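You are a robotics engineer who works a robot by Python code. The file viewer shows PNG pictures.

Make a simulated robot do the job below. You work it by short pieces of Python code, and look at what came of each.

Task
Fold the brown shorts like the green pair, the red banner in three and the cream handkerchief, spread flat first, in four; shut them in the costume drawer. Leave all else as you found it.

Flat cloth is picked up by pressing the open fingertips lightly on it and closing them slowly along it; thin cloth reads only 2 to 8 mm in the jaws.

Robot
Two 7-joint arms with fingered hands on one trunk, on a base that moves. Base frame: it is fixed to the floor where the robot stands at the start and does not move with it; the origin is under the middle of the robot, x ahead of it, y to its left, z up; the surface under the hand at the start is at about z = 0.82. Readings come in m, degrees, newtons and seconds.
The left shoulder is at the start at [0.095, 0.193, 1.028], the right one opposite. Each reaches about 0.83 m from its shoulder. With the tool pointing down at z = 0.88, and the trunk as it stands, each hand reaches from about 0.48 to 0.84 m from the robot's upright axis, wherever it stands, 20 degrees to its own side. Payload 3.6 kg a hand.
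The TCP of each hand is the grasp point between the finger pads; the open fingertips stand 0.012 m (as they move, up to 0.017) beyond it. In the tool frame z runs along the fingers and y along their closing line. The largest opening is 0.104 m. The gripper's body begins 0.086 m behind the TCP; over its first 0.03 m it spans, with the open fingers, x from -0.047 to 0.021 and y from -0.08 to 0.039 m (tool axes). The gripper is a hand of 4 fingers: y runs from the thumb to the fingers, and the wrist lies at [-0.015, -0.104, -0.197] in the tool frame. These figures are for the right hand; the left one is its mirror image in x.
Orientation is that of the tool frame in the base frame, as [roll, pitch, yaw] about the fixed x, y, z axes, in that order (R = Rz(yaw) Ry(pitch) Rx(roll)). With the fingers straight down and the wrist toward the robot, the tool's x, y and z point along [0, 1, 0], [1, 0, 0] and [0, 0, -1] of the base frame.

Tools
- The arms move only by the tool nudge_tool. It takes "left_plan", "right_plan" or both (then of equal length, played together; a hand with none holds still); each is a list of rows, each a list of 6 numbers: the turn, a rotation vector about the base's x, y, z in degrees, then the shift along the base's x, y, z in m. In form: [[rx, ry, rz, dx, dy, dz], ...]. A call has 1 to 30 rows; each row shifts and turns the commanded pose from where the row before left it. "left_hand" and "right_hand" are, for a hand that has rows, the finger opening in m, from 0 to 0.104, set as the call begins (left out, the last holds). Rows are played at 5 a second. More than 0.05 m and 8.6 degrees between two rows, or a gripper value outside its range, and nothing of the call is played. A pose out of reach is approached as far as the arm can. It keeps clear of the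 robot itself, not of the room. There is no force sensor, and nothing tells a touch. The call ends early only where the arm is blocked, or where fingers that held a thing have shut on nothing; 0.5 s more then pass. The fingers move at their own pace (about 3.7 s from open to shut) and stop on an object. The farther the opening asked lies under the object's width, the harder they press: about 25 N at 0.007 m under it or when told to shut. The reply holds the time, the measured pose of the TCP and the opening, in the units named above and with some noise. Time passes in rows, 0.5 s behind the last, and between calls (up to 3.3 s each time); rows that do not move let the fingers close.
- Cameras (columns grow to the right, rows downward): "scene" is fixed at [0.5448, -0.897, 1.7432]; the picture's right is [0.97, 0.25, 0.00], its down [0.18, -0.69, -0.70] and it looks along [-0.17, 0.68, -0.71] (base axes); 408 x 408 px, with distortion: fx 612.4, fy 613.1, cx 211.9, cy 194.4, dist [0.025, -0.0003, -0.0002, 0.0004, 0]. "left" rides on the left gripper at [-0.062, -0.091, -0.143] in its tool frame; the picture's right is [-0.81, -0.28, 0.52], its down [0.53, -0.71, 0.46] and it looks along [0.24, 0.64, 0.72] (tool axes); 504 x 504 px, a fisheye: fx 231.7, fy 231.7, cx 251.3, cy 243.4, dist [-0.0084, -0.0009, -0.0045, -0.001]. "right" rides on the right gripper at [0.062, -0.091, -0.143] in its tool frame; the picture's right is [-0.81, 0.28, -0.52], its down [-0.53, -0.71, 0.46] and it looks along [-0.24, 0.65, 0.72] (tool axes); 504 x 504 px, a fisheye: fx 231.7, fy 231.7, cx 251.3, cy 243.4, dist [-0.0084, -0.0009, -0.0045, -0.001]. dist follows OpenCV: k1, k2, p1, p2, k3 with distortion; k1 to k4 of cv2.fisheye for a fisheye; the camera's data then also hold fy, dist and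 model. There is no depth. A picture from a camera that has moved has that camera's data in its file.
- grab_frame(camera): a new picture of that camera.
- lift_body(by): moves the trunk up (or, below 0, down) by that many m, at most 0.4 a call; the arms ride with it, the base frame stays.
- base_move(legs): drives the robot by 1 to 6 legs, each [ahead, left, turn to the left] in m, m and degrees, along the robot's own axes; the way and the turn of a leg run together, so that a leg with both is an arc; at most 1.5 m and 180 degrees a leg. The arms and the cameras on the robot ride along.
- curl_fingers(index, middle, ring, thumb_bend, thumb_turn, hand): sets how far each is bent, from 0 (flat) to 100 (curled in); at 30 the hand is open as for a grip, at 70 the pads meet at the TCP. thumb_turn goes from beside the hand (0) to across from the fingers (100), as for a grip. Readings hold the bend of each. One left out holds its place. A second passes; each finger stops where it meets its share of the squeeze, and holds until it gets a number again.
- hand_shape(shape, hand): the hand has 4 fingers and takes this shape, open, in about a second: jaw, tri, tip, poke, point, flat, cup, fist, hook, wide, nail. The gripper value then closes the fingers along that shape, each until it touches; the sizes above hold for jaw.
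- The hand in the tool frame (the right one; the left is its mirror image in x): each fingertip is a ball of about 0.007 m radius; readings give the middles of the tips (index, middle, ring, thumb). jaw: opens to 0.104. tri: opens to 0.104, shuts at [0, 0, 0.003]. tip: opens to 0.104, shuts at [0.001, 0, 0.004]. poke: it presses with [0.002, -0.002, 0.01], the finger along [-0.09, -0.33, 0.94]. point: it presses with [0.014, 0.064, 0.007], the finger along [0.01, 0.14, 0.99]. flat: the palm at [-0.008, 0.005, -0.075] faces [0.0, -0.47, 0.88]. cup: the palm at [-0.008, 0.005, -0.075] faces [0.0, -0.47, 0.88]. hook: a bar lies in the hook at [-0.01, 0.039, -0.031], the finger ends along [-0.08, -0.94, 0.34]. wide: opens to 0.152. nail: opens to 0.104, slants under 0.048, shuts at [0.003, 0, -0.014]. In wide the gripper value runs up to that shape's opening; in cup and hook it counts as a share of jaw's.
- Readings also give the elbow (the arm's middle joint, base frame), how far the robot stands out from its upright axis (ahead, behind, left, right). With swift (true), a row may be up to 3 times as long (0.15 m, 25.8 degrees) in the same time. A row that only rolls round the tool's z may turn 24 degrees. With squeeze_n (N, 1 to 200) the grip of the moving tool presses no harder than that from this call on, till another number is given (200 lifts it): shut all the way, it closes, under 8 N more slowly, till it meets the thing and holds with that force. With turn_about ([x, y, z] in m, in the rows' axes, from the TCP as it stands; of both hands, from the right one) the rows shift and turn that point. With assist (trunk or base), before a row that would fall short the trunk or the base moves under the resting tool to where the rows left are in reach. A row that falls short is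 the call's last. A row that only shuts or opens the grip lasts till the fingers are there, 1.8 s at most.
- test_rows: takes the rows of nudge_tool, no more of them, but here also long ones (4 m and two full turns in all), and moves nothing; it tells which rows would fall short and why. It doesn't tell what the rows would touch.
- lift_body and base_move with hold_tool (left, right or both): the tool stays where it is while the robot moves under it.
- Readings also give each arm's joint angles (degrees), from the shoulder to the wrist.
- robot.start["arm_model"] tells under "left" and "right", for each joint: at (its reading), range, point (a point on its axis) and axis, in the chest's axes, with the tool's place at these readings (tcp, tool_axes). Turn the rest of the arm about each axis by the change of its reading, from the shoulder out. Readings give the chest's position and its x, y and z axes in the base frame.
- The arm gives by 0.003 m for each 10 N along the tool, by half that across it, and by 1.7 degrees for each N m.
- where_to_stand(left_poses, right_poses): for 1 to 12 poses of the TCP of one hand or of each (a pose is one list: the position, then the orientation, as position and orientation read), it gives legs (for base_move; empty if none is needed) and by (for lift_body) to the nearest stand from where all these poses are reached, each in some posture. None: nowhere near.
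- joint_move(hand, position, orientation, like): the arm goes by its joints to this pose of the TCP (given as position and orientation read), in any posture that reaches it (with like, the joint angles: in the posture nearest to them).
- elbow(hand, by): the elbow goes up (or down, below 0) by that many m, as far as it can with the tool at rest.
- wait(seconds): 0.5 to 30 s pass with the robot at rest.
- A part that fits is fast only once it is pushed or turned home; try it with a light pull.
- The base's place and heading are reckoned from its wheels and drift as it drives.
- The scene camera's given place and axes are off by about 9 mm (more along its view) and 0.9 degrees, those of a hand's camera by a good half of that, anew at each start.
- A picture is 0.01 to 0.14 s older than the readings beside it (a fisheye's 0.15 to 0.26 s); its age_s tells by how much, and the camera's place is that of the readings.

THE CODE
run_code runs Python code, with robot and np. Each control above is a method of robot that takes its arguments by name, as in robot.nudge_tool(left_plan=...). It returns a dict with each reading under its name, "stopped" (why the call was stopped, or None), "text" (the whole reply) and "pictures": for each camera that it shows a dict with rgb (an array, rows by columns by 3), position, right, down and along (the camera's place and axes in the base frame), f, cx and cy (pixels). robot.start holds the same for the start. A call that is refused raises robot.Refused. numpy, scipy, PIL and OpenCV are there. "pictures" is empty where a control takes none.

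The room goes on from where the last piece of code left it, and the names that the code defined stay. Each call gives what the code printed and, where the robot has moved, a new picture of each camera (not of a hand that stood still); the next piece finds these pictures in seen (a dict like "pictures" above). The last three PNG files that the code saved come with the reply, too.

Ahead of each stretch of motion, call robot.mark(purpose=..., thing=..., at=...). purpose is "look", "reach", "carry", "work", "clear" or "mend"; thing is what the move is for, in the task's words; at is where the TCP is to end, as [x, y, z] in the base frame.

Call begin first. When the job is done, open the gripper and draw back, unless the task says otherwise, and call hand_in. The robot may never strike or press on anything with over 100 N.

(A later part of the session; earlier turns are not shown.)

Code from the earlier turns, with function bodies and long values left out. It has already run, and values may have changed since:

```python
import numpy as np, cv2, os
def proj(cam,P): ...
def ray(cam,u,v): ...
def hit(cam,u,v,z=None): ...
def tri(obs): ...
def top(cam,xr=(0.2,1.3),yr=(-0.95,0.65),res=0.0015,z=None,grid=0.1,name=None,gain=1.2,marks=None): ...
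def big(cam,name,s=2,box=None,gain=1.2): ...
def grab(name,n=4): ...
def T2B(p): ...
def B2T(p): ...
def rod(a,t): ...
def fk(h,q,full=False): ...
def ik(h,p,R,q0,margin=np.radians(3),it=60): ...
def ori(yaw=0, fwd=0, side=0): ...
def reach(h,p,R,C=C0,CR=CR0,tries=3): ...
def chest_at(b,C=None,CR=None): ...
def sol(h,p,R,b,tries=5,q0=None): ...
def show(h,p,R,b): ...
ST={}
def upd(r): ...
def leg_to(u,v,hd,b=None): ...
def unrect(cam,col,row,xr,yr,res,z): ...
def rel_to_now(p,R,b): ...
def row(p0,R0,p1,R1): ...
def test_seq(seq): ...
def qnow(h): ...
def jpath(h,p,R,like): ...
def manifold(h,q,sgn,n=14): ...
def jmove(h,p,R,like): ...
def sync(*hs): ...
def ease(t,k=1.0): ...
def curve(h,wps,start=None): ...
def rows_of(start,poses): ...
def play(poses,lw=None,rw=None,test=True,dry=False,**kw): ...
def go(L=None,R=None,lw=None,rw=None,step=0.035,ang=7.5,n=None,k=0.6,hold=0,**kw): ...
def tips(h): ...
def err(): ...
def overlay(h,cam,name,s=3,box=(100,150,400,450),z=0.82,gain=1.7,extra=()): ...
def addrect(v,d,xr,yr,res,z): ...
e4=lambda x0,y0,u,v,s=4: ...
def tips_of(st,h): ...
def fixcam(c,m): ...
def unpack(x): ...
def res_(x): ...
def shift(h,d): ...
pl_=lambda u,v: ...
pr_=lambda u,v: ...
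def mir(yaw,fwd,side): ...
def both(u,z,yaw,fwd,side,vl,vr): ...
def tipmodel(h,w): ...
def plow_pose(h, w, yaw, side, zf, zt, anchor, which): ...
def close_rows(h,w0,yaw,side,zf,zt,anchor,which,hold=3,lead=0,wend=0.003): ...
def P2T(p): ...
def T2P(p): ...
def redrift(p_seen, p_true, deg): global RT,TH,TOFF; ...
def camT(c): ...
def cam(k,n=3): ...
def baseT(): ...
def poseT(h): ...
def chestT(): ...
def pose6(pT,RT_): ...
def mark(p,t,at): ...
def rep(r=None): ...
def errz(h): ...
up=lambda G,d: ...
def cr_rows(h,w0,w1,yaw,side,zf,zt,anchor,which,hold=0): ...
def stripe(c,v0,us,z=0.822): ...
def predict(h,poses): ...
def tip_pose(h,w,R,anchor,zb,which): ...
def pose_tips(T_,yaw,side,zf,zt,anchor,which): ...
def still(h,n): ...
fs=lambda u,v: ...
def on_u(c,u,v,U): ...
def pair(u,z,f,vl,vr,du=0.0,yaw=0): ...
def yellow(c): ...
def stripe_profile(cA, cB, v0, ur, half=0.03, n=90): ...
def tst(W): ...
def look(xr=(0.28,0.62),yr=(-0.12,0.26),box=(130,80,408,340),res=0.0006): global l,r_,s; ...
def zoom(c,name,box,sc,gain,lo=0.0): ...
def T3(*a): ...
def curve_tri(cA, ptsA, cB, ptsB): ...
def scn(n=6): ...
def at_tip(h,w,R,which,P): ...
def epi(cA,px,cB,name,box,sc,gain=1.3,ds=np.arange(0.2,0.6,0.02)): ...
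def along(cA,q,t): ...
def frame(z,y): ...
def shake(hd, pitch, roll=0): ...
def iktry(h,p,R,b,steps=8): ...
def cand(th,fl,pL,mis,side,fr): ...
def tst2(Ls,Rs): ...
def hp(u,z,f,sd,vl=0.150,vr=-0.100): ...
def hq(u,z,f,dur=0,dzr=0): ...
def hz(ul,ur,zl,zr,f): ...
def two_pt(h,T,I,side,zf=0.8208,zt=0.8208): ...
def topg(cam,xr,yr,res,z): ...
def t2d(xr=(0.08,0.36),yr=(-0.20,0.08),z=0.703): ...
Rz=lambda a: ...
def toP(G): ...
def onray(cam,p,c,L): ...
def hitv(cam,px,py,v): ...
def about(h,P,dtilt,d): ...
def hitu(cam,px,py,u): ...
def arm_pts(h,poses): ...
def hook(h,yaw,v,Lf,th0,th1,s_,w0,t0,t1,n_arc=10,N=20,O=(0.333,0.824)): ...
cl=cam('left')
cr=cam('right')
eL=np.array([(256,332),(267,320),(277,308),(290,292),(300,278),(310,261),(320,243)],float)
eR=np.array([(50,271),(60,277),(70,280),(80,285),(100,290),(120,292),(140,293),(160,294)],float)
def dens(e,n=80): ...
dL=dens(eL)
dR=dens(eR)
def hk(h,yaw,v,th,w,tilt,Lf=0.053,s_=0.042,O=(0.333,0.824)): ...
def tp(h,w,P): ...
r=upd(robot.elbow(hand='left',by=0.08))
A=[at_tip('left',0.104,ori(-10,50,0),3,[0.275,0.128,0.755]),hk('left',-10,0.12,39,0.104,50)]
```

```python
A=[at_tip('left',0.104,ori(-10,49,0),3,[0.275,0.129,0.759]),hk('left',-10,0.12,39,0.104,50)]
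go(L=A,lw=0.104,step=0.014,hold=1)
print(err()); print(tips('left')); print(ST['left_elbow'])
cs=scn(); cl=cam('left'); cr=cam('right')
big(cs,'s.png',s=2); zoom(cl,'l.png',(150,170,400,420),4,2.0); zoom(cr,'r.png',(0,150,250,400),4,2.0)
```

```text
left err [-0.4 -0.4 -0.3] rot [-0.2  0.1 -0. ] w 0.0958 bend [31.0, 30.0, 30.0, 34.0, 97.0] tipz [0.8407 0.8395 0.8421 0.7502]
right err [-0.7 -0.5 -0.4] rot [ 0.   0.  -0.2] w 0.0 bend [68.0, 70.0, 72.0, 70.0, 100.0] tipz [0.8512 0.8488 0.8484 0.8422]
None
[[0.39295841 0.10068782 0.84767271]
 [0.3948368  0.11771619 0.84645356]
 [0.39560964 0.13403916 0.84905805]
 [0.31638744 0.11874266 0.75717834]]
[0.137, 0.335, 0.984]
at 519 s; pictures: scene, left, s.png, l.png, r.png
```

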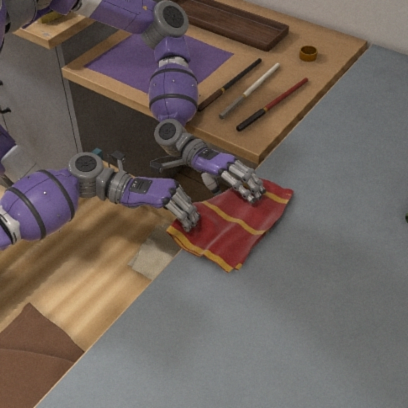

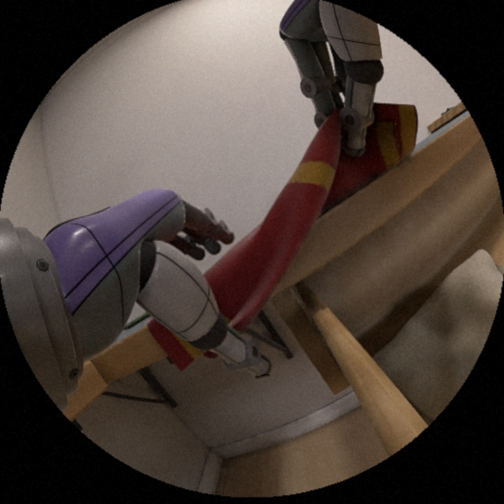

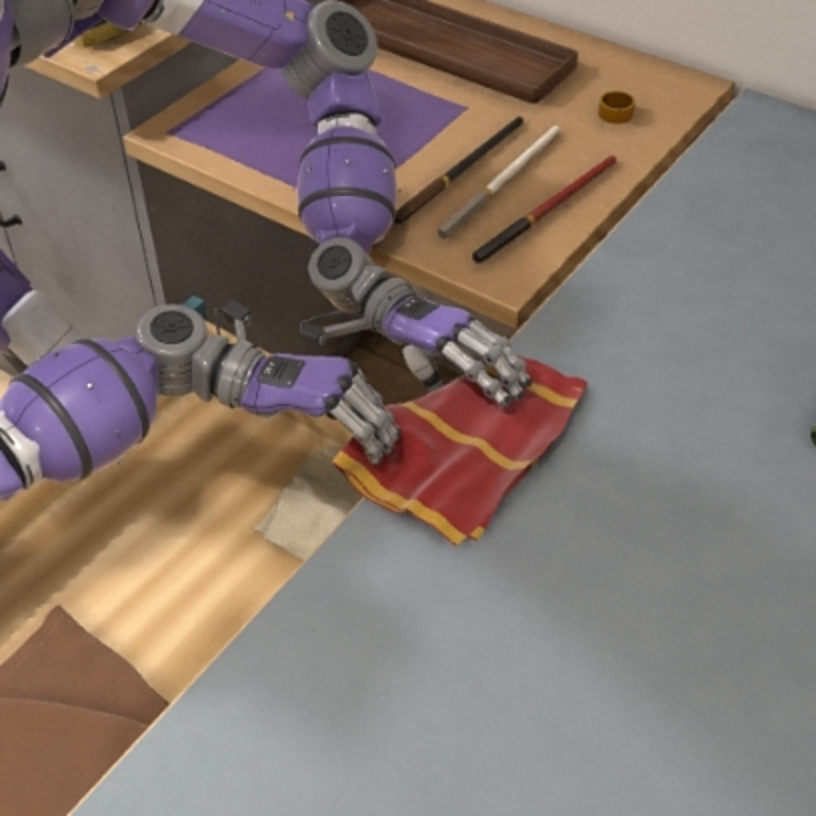

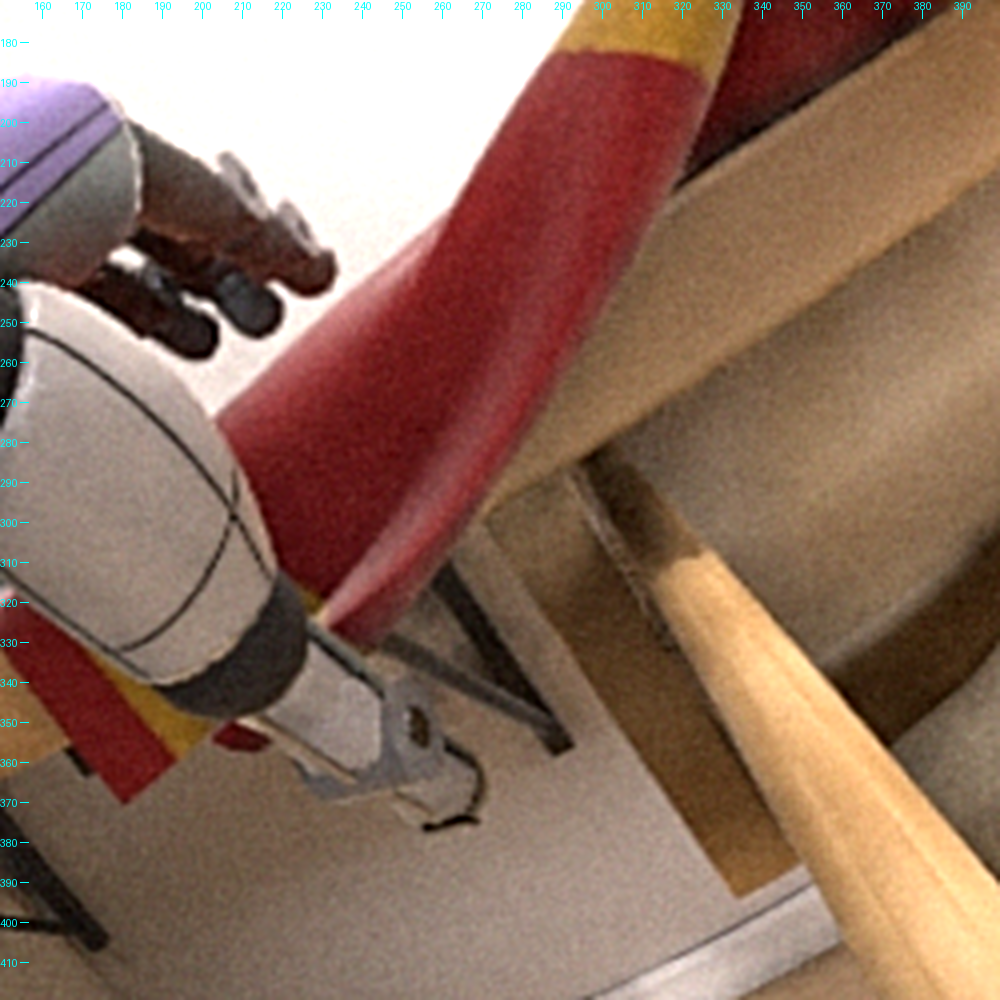

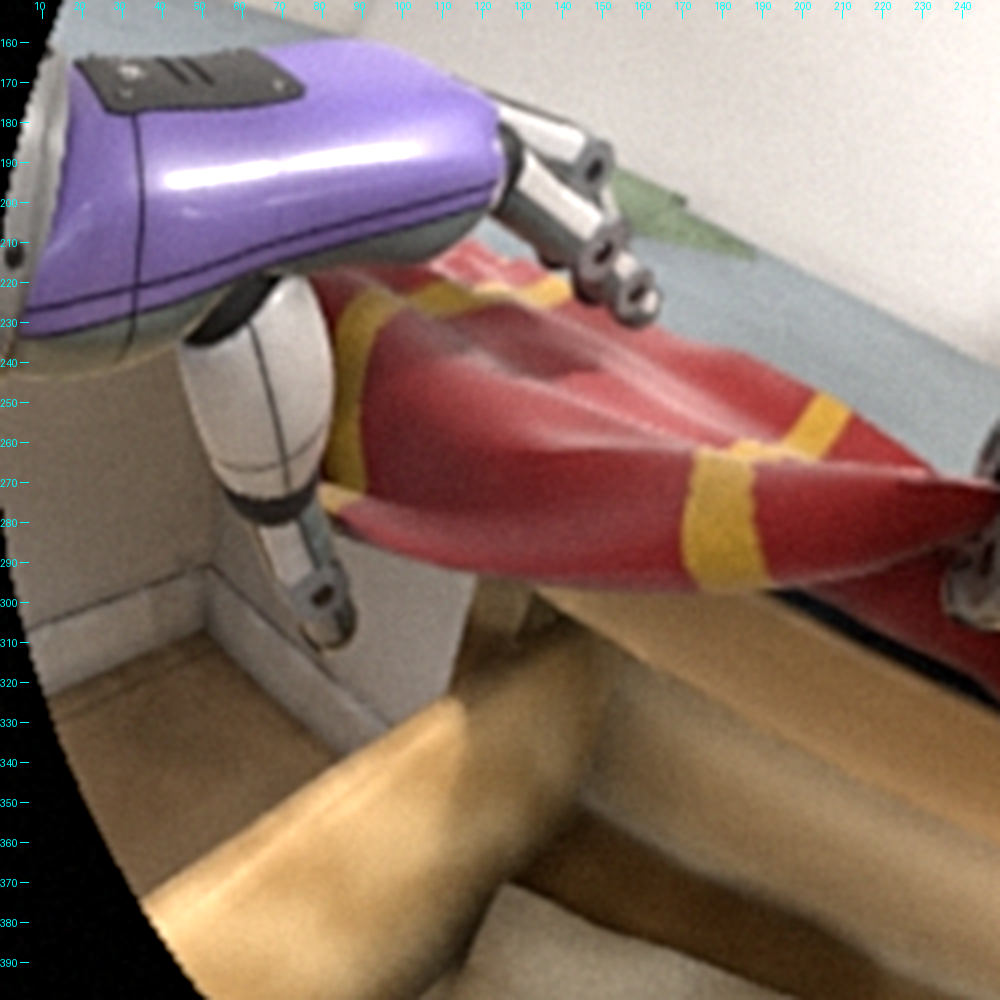

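```python
P1=[hk('left',-10,0.12,th,0.104,50) for th in (35,29,22,16)]
P2=[]
for i in range(14):
    f=(i+1)/14; w=max(0.03,0.104-0.0056*(i+1))
    P2.append(hk('left',-10,0.12,16-28*min(1,f*1.25),w,50-4*f,s_=0.042+0.003*f))
print(tp('left',0.03,P2[-1]))
mark('reach','red banner',P2[-1][0])
play({'left':P1}); play({'left':P2},lw=0.03)
print(err()); print(tips('left'))
cs=scn(); cl=cam('left'); cr=cam('right')
big(cs,'s.png',s=4,box=(140,130,320,290)); zoom(cl,'l.png',(150,170,400,420),4,2.0); zoom(cr,'r.png',(0,150,250,400),4,2.0)
```

```text
[[0.35  0.108 0.842]
 [0.353 0.125 0.842]
 [0.354 0.142 0.845]
 [0.319 0.12  0.81 ]]
left err [-0.5 -0.5 -0.3] rot [0.1 0.1 0.1] w 0.0291 bend [59.0, 58.0, 59.0, 59.0, 100.0] tipz [0.8345 0.8339 0.8371 0.8021]
right err [-0.7 -0.6 -0.4] rot [ 0.   0.  -0.2] w 0.0 bend [68.0, 70.0, 72.0, 70.0, 100.0] tipz [0.8512 0.8488 0.8484 0.8422]
None
[[0.34920731 0.10825635 0.84154195]
 [0.35170593 0.1245708  0.84092887]
 [0.35156469 0.14255742 0.84409137]
 [0.31879229 0.1194083  0.80908597]]
at 524 s; pictures: scene, left, s.png, l.png, r.png
```

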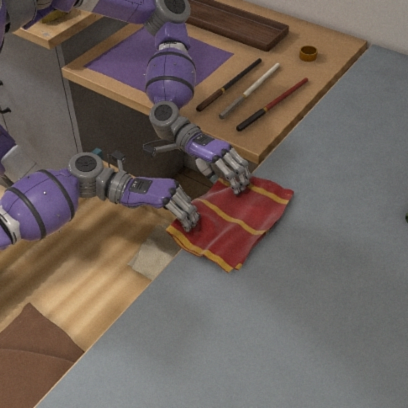

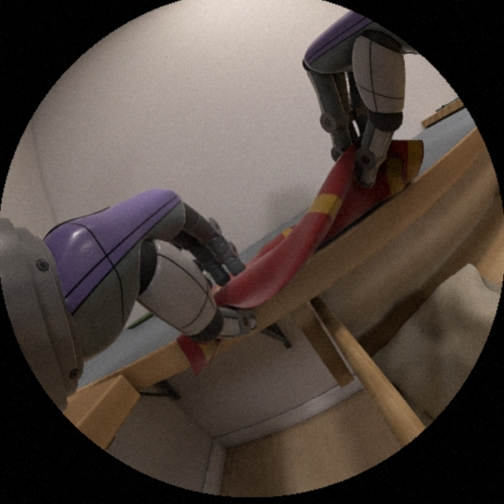

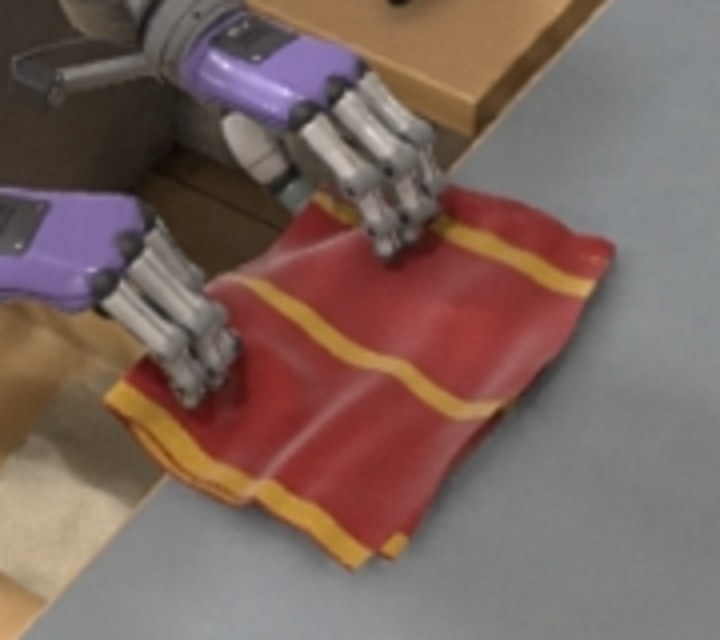

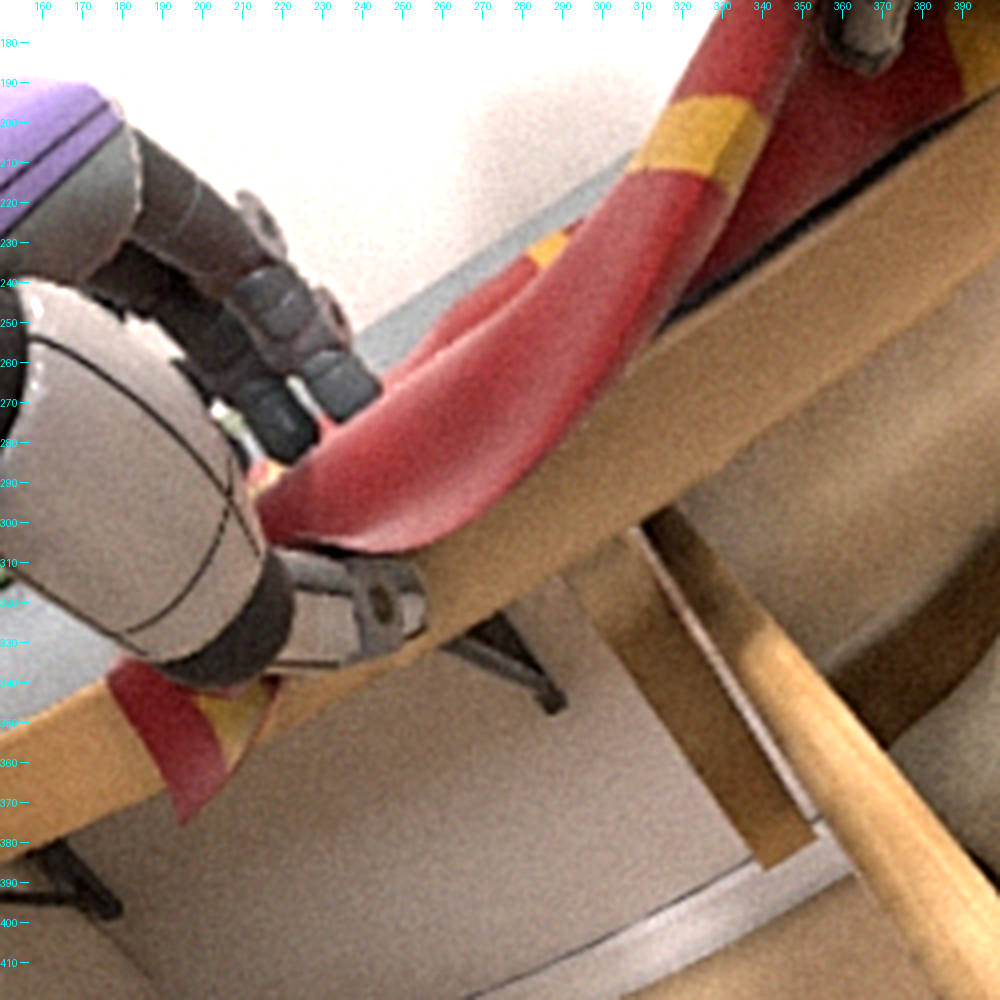

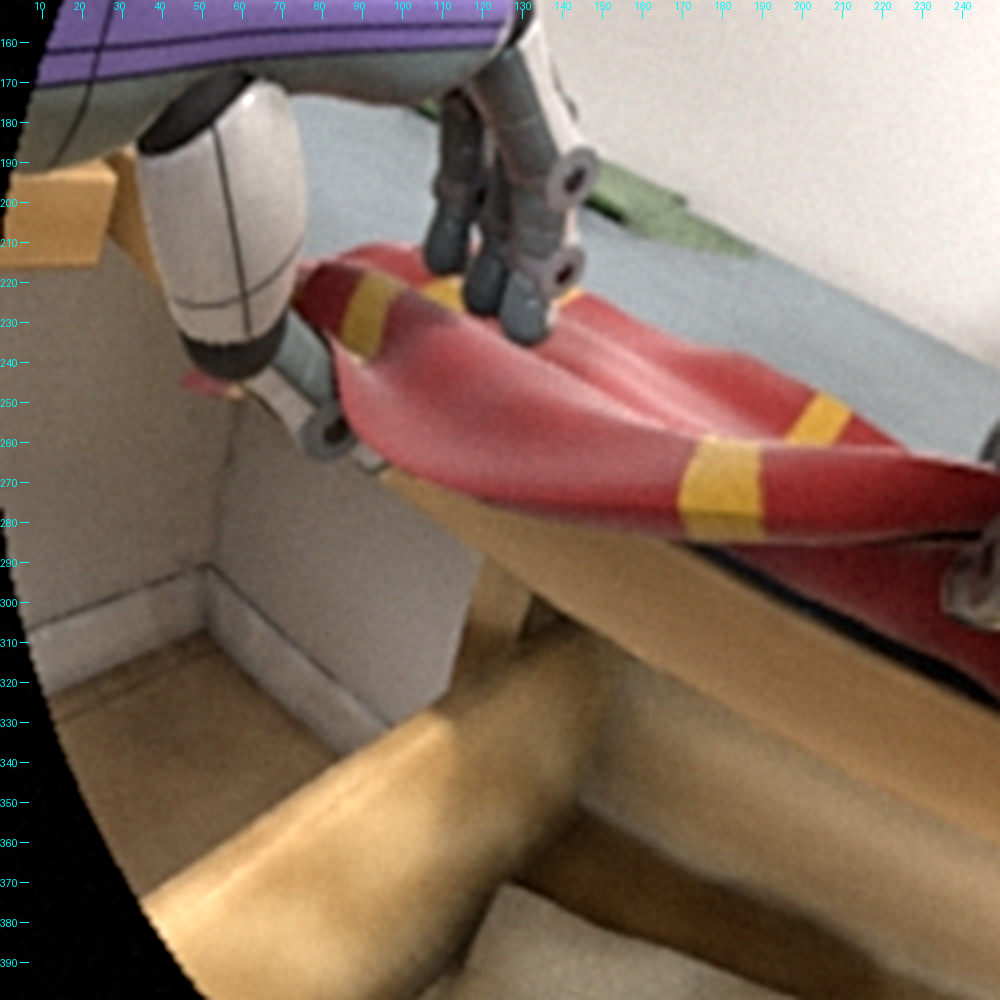

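```python
P3=[]
for i in range(9):
    f=min(1,(i+1)/5); w=max(0.0,0.03-0.0056*(i+1))
    P3.append(at_tip('left',w,ori(-10,46-2*f,0),3,[0.319+0.003*f,0.12,0.81+0.021*f]))
mark('reach','red banner',P3[-1][0])
play({'left':P3},lw=0.0)
print(err()); print(tips('left'))
cs=scn(); cl=cam('left'); cr=cam('right')
big(cs,'s.png',s=4,box=(140,130,320,290)); zoom(cl,'l.png',(150,140,450,420),3,2.0); zoom(cr,'r.png',(0,150,350,400),3,2.0)
```

```text
left err [ 0.  -0.3 -0.3] rot [0.1 0.2 0. ] w 0.0 bend [70.0, 70.0, 71.0, 70.0, 100.0] tipz [0.8302 0.8297 0.8308 0.8207]
right err [-0.7 -0.6 -0.4] rot [ 0.   0.  -0.2] w 0.0 bend [68.0, 70.0, 72.0, 70.0, 100.0] tipz [0.8512 0.8488 0.8484 0.8422]
None
[[0.32958335 0.11240366 0.83715196]
 [0.3334831  0.1313145  0.83674963]
 [0.33032791 0.14710038 0.83781775]
 [0.32092655 0.11983623 0.82774895]]
at 528 s; pictures: scene, left, s.png, l.png, r.png
```

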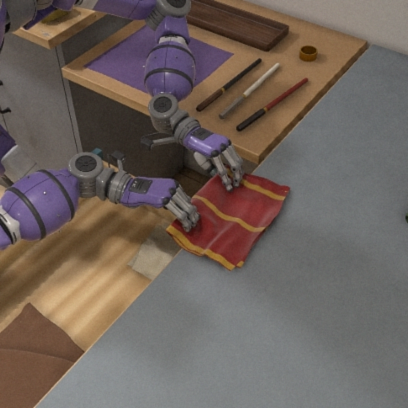

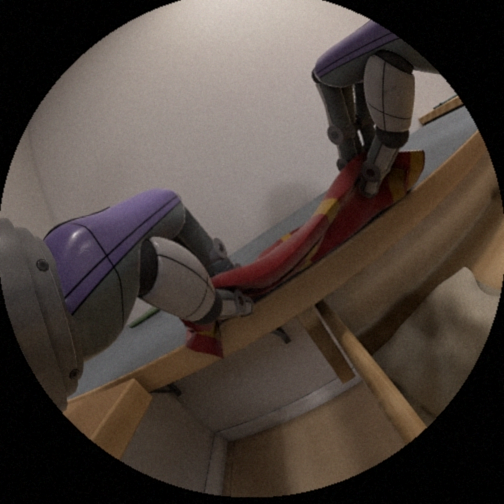

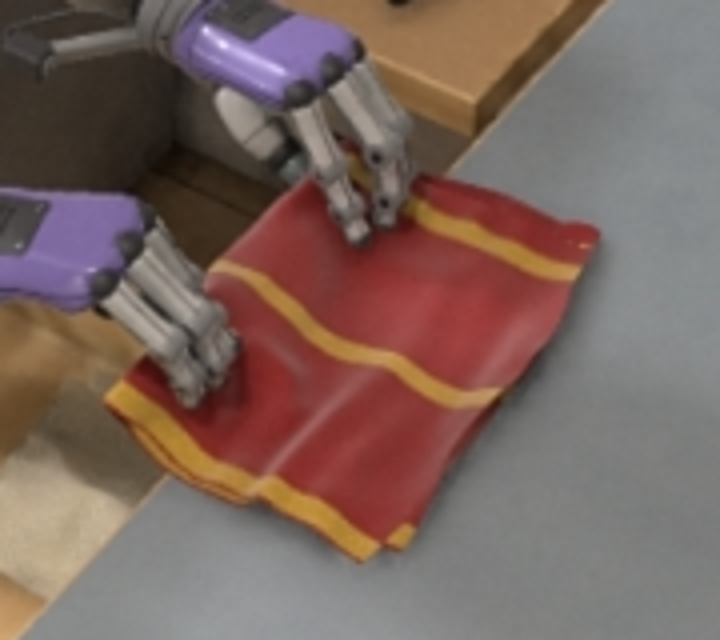

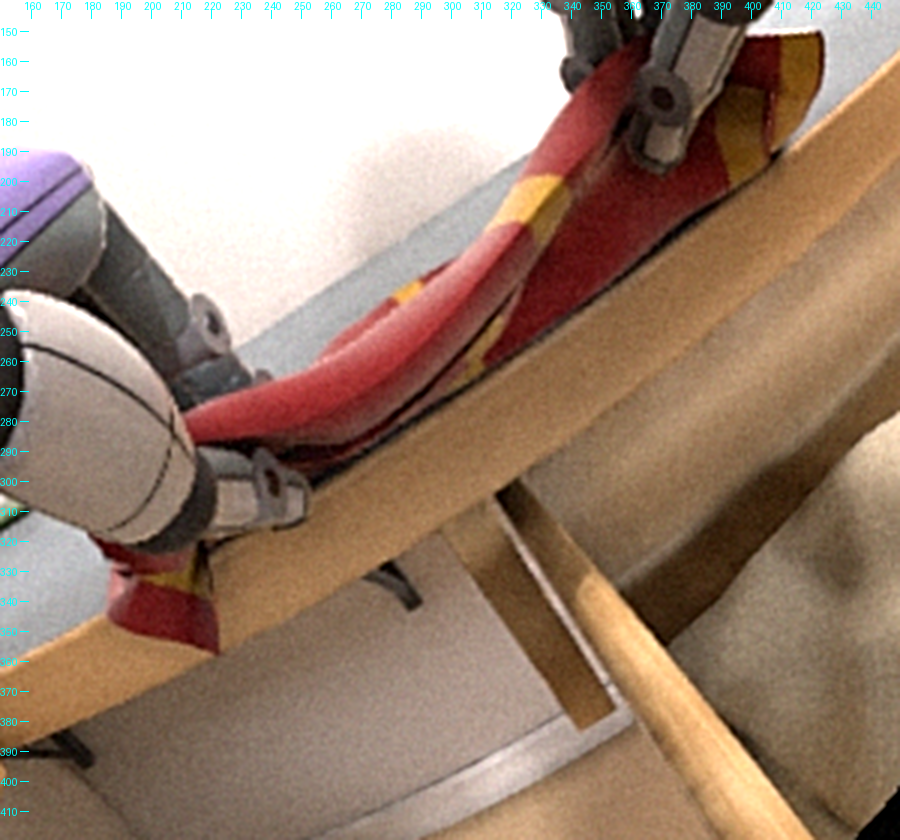

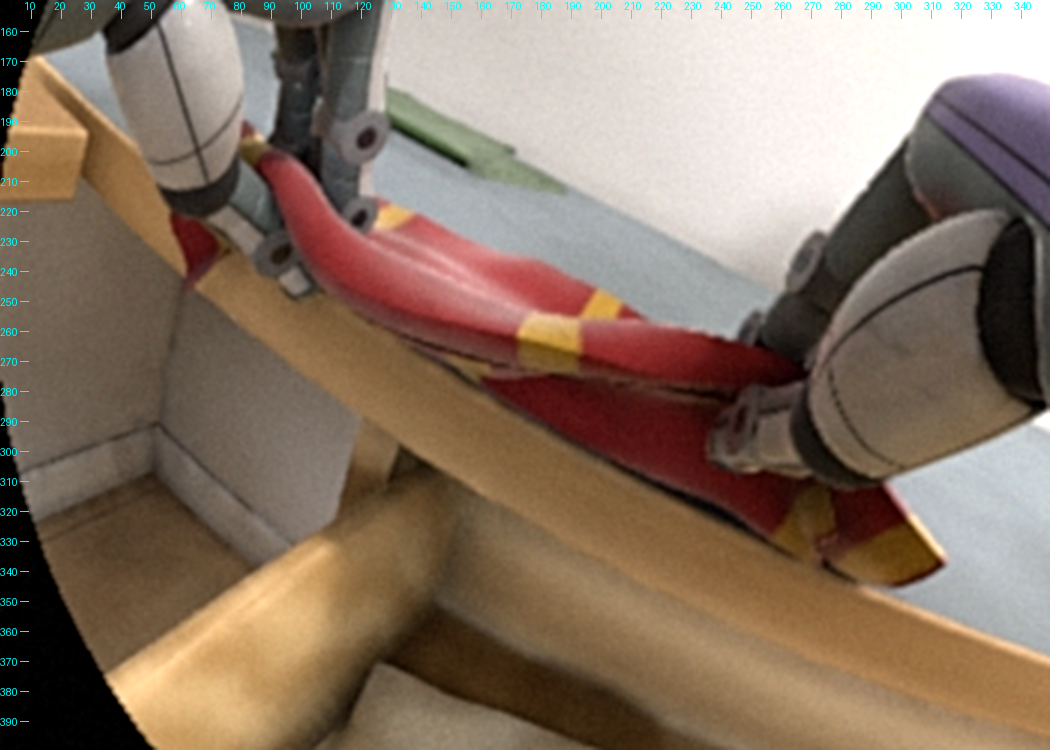

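```python
top(cs,xr=(-0.1,0.5),yr=(-0.66,0.24),res=0.001,z=0.703,grid=0.05,name='t.png')
```

```text
at 528 s; pictures: t.png
```

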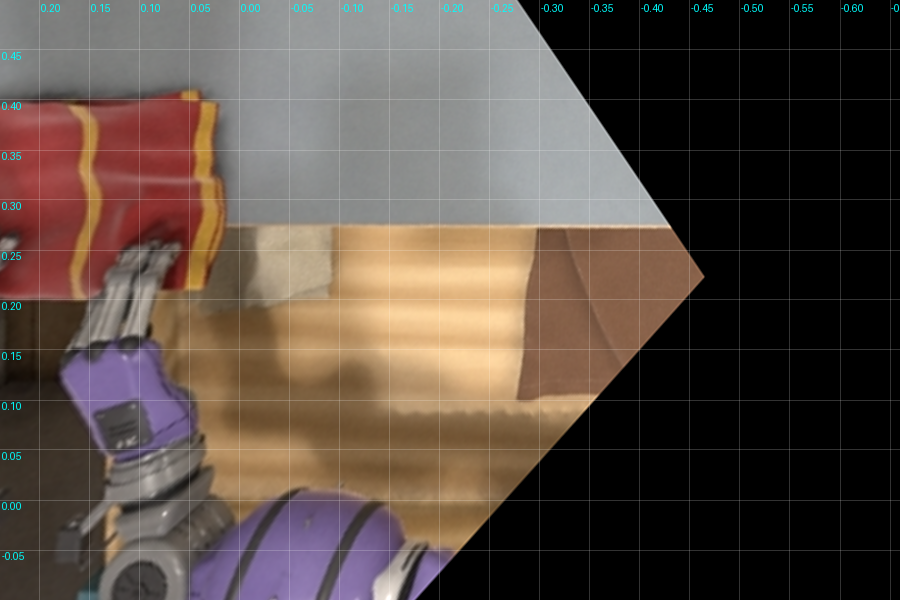

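```python
def both(u,vc,z,tilt,yaw=0,half=0.0675):
    Q=Rz(yaw); c=np.array([u,vc,z])
    return (at_tip('left',0,ori(yaw-10,tilt,0),3,c+Q@[0.002,half,0]), at_tip('right',0,ori(yaw+7,tilt,0),3,c+Q@[-0.002,-half,0]))
b0=tuple(baseT())
for b in [(-0.33,-0.17,0),(-0.37,-0.17,0)]:
    seq=[(b0,*both(0.315,0.052,0.90,38)),(b0,*both(0.30,0.052,0.985,30,yaw=4)),
         (b,*both(0.255,-0.16,0.90,30)),(b,*both(0.255,-0.16,0.845,30)),(b,*both(0.19,-0.16,0.80,28)),(b,*both(0.135,-0.16,0.708,25)),(b,*both(0.085,-0.16,0.75,20)),(b,*both(0.07,-0.16,0.85,15))]
    print(b,test_seq(seq))
```

```text
(-0.33, -0.17, 0) left hand would fall short: row 8 (row 8: joint 4 at its end (1 is at the shoulder); short by 0.009 m and 0.0 degrees; the last pose is in reach with the trunk moved by 0.05 m; with assist the robot looks for a place from which the rows are in reach)
left fingertips at the last pose, as now bent (base frame): [[0.188, -0.006, 0.852], [0.197, 0.011, 0.851], [0.199, 0.026, 0.854], [0.179, 0.005, 0.848]]
right fingertips at the last pose, as now bent (base frame): [[0.153, -0.12, 0.852], [0.15, -0.139, 0.852], [0.142, -0.153, 0.856], [0.139, -0.124, 0.849]]
(-0.37, -0.17, 0) every row is in reach
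left fingertips at the last pose, as now bent (base frame): [[0.226, -0.017, 0.852], [0.235, 0.0, 0.851], [0.237, 0.015, 0.854], [0.217, -0.006, 0.848]]
right fingertips at the last pose, as now bent (base frame): [[0.191, -0.131, 0.852], [0.188, -0.15, 0.852], [0.181, -0.164, 0.856], [0.178, -0.135, 0.849]]
at 528 s; pictures: scene
```

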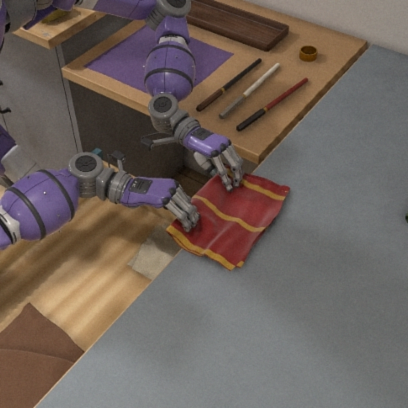

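```python
Ws=[both(0.322,0.0525,0.885,41),both(0.325,0.05,0.945,35,yaw=2),both(0.32,0.045,0.99,30,yaw=5)]
mark('carry','red banner',(Ws[-1][0][0]+Ws[-1][1][0])/2)
go(L=[w[0] for w in Ws],R=[w[1] for w in Ws],step=0.018,hold=1)
print(err()); print(ST['left_elbow'],ST['right_elbow'])
cs=scn(); cl=cam('left'); cr=cam('right')
big(cs,'s.png',s=2); big(cl,'l.png',s=2,gain=1.6); big(cr,'r.png',s=2,gain=1.6)
```

```text
left err [-0.7 -0.1 -0.4] rot [ 0.2 -0.2 -0.1] w 0.0 bend [70.0, 70.0, 72.0, 70.0, 100.0] tipz [0.9868 0.9863 0.9884 0.98  ]
right err [-0.4 -0.7 -0.4] rot [-0.   0.2  0. ] w 0.0 bend [68.0, 70.0, 72.0, 70.0, 100.0] tipz [0.9866 0.9868 0.9896 0.9814]
None
[0.172, 0.359, 1.128] [-0.012, -0.375, 1.022]
at 532 s; pictures: scene, right, left, s.png, l.png, r.png
```

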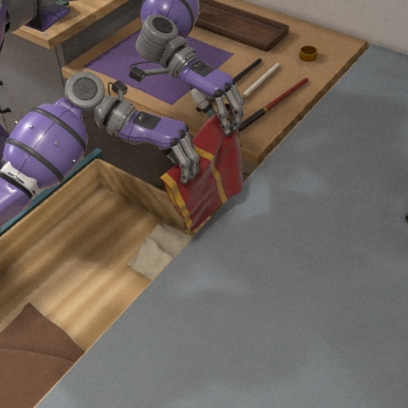

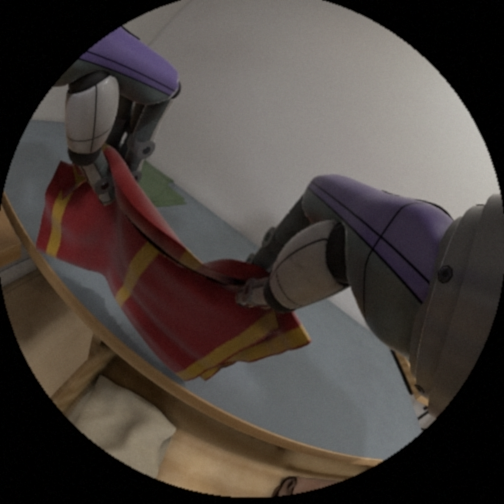

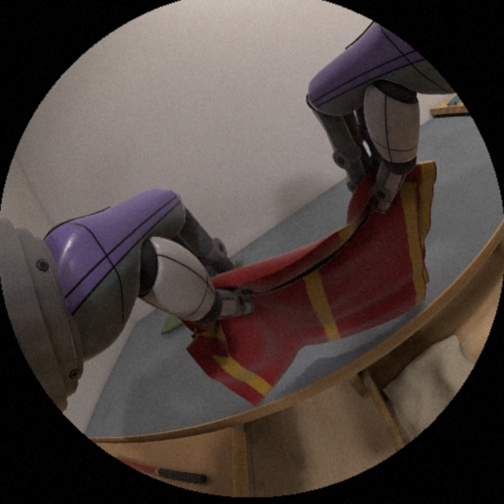

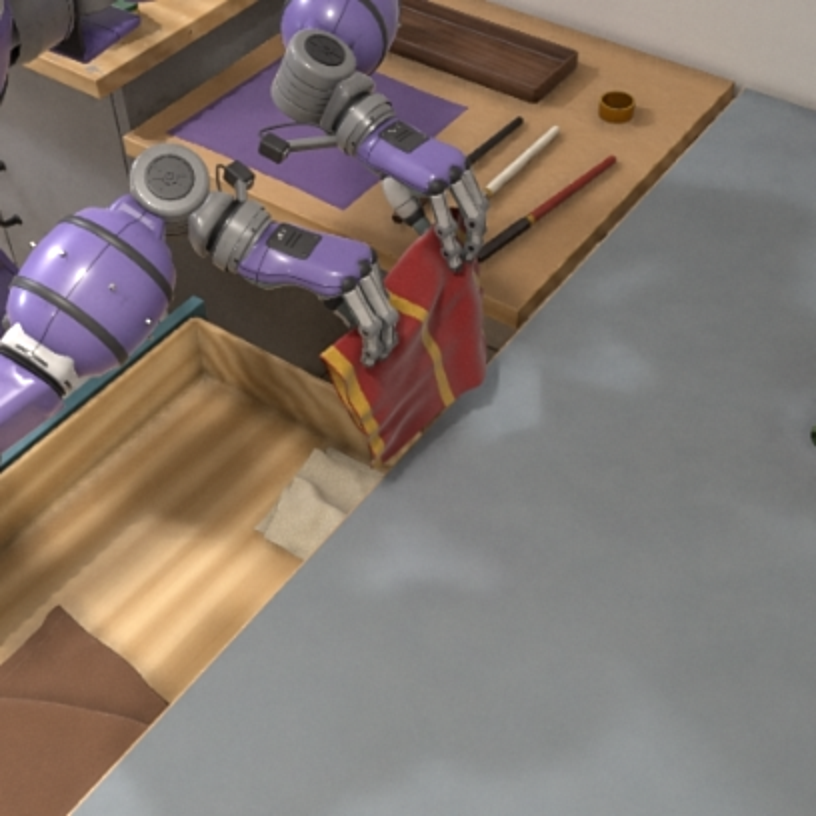

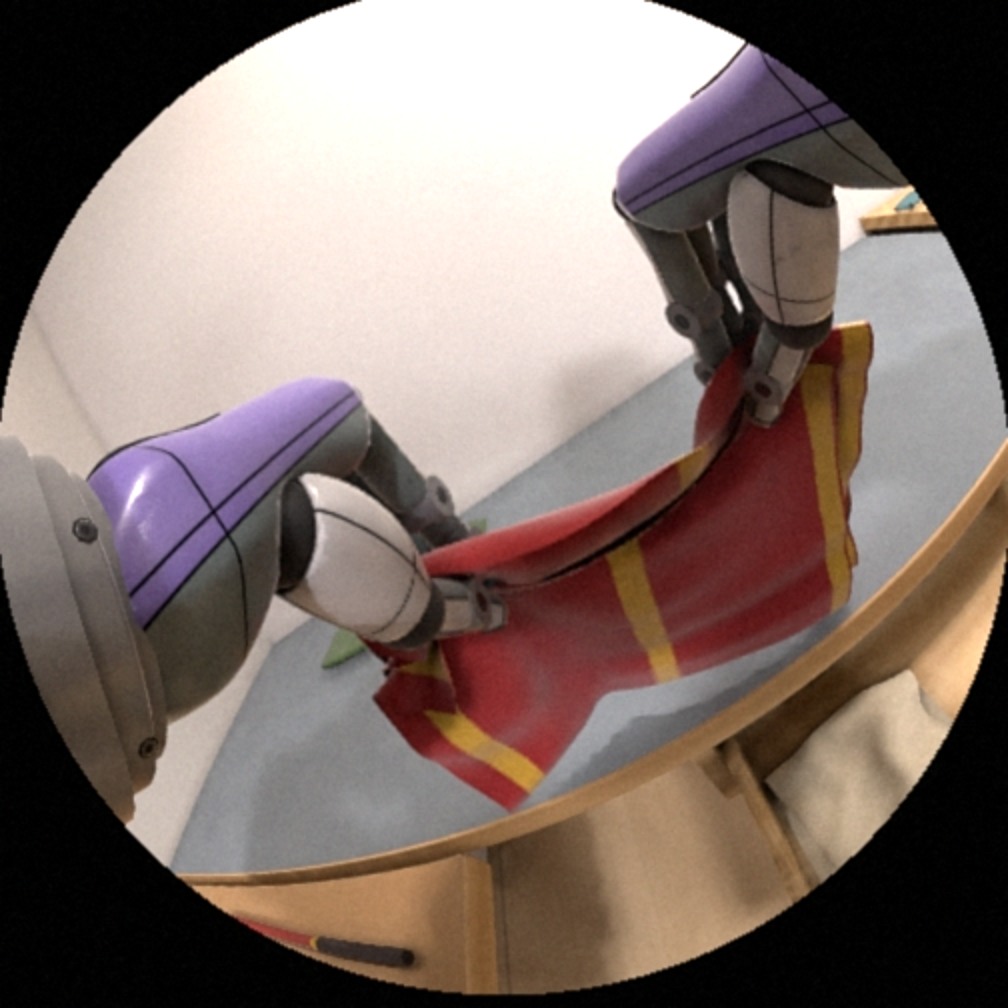

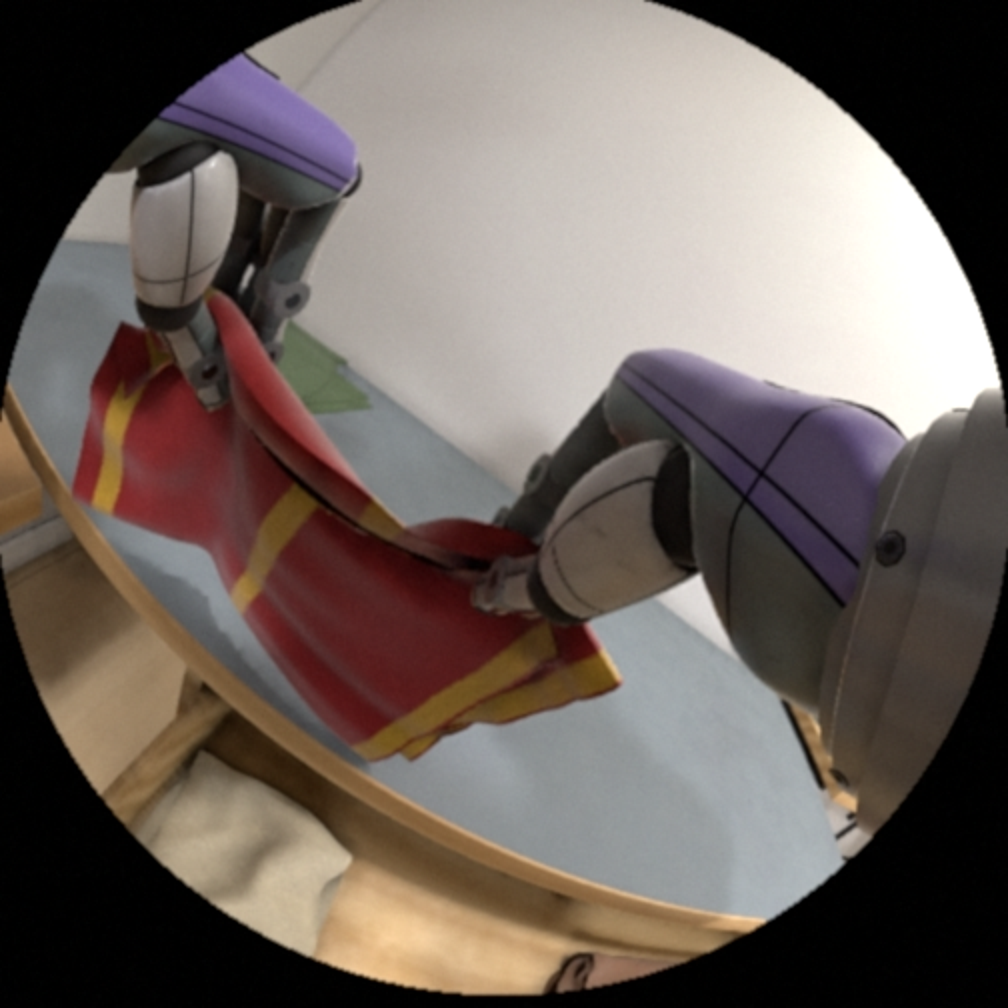

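```python
mark('carry','red banner',[0.20,-0.145,0.99])
r=upd(robot.base_move(legs=[leg_to(-0.37,-0.17,0)])); sync(); print(r['stopped'],baseT())
print(tips('left')[3],tips('right')[3])
cs=scn(); cl=cam('left'); cr=cam('right')
big(cs,'s.png',s=2); big(cl,'l.png',s=2,gain=1.6); big(cr,'r.png',s=2,gain=1.6)
```

```text
None [-0.3698919  -0.16681895  0.1       ]
[ 0.20073542 -0.07753529  0.98716428] [ 0.19228951 -0.21275395  0.98840485]
at 536 s; pictures: scene, right, left, s.png, l.png, r.png
```

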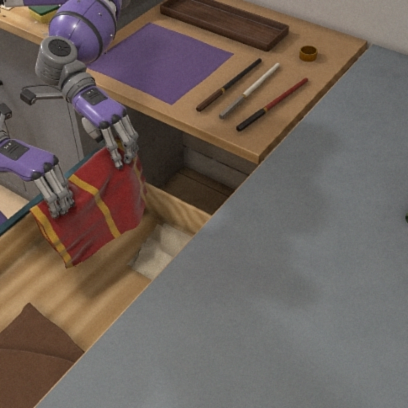

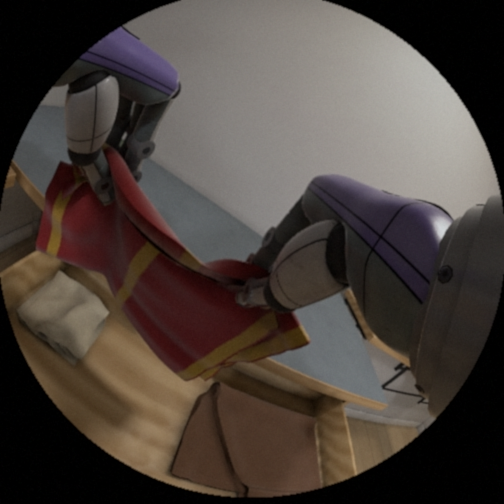

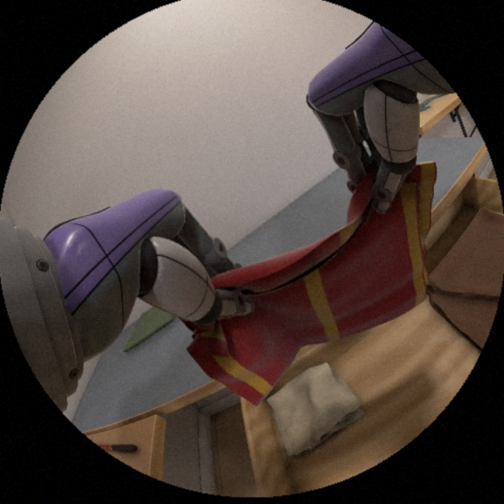

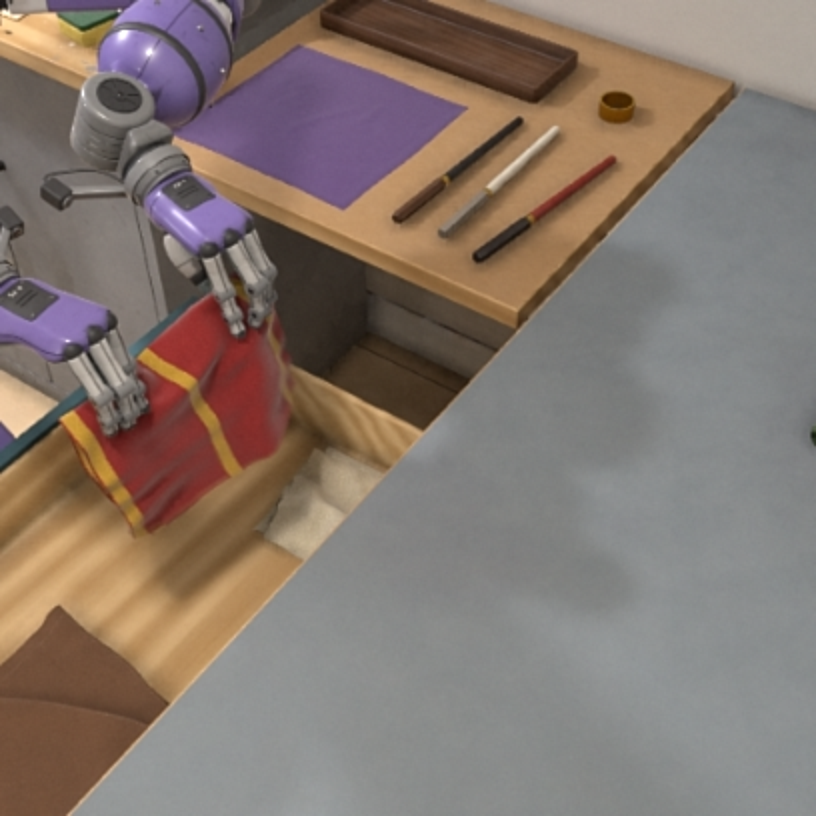

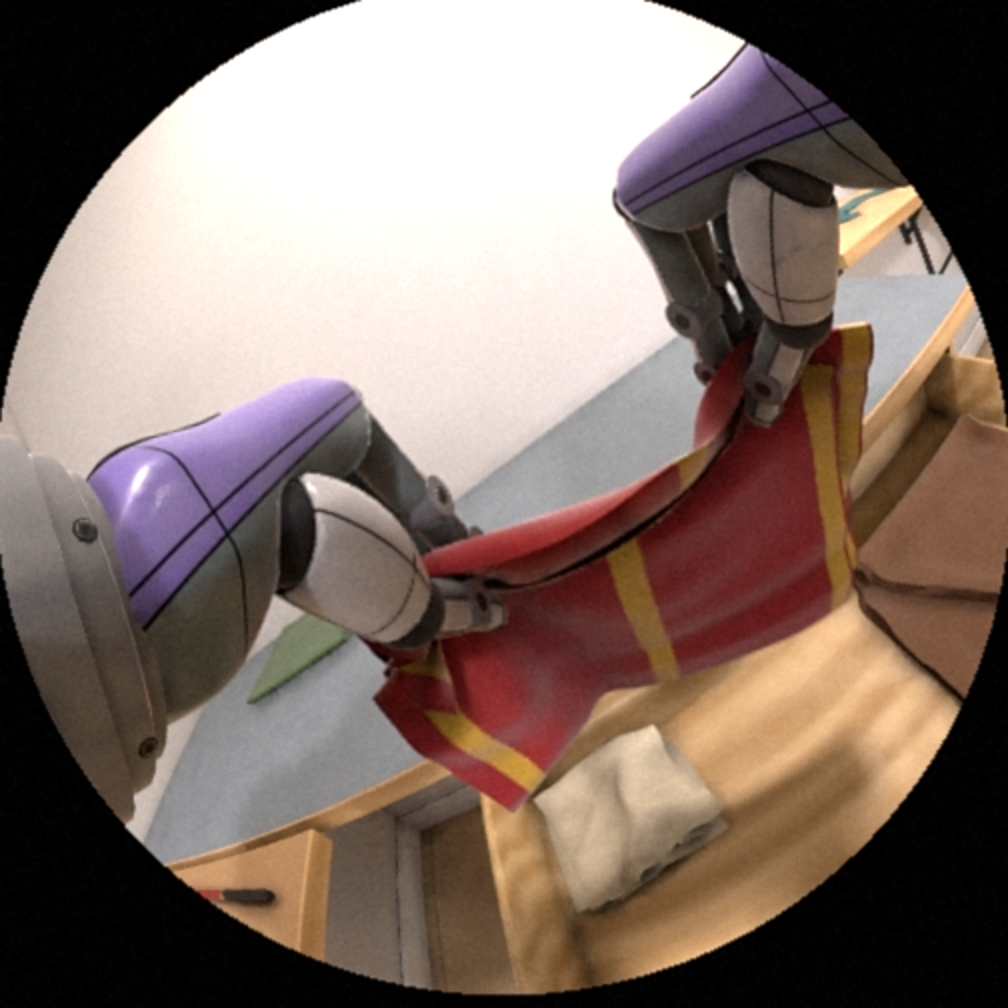

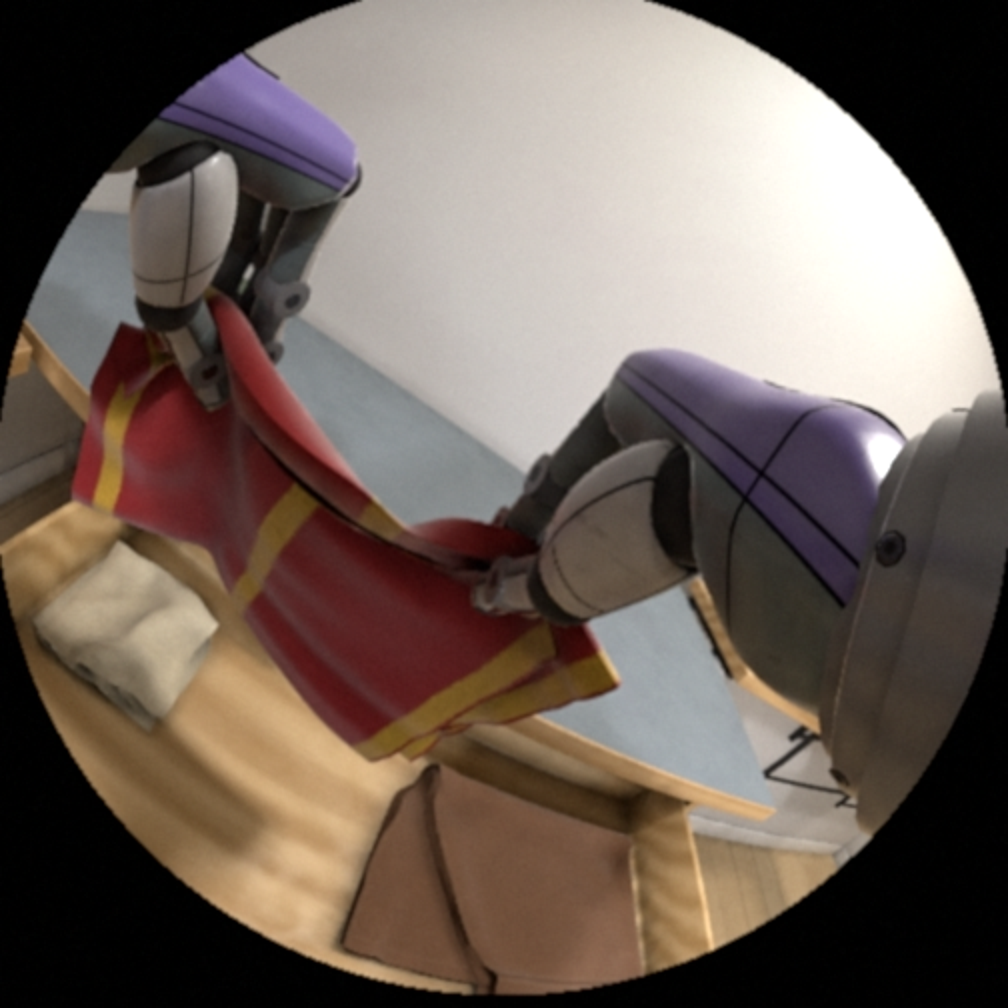

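```python
print('table edge R',[hit(cr,x/2,y/2,0.8212).round(3) for x,y in [(28,325),(85,392),(560,722),(770,810)]])
print('table edge L',[hit(cl,x/2,y/2,0.8212).round(3) for x,y in [(190,860),(420,765),(870,412),(965,292)]])
print('hk', T3((cl,578/2,912/2),(cr,37/2,620/2)),T3((cl,727/2,825/2),(cr,150/2,730/2)),T3((cl,655/2,727/2),(cr,217/2,625/2)))
print('shorts corner',hit(cr,343/2,943/2,0.703),hit(cs,30,303.5,0.703))
print('tail L',T3((cl,513/2,810/2),(cr,73/2,497/2)),'stripe',T3((cl,667/2,680/2),(cr,240/2,608/2)),'R',T3((cl,840/2,608/2),(cr,368/2,757/2)),'flute',T3((cl,603/2,693/2),(cr,203/2,547/2)))
print('top corners',T3((cl,374/2,697/2),(cr,121/2,323/2)),T3((cl,870/2,323/2),(cr,620/2,685/2)))
print('scene hk',hit(cs,257/2,528/2,0.70))
```

```text
table edge R [array([0.33 , 0.298, 0.821]), array([0.328, 0.146, 0.821]), array([ 0.33 , -0.391,  0.821]), array([ 0.315, -0.764,  0.821])]
table edge L [array([0.334, 0.554, 0.821]), array([0.33 , 0.101, 0.821]), array([ 0.325, -0.423,  0.821]), array([ 0.315, -0.714,  0.821])]
hk (array([0.212 , 0.078 , 0.6409]), array([0.0019, 0.0019])) (array([ 0.2021, -0.0866,  0.6736]), array([0.0007, 0.0007])) (array([ 0.3186, -0.0828,  0.7098]), array([0.0007, 0.0007]))
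shorts corner [ 0.10451294 -0.28811946  0.703     ] [ 0.10517877 -0.27762908  0.703     ]
tail L (array([ 0.1857, -0.0164,  0.8878]), array([0.001, 0.001])) stripe (array([ 0.2459, -0.1168,  0.8397]), array([0.0007, 0.0007])) R (array([ 0.2135, -0.2341,  0.816 ]), array([0.0006, 0.0006])) flute (array([ 0.238 , -0.0828,  0.8733]), array([0.001, 0.001]))
top corners (array([ 0.1929, -0.0188,  0.9864]), array([0.0008, 0.0008])) (array([ 0.1665, -0.2659,  0.9954]), array([0.0001, 0.0001]))
scene hk [ 0.20434591 -0.08466962  0.7       ]
at 536 s; pictures: none, as the robot has not moved
```

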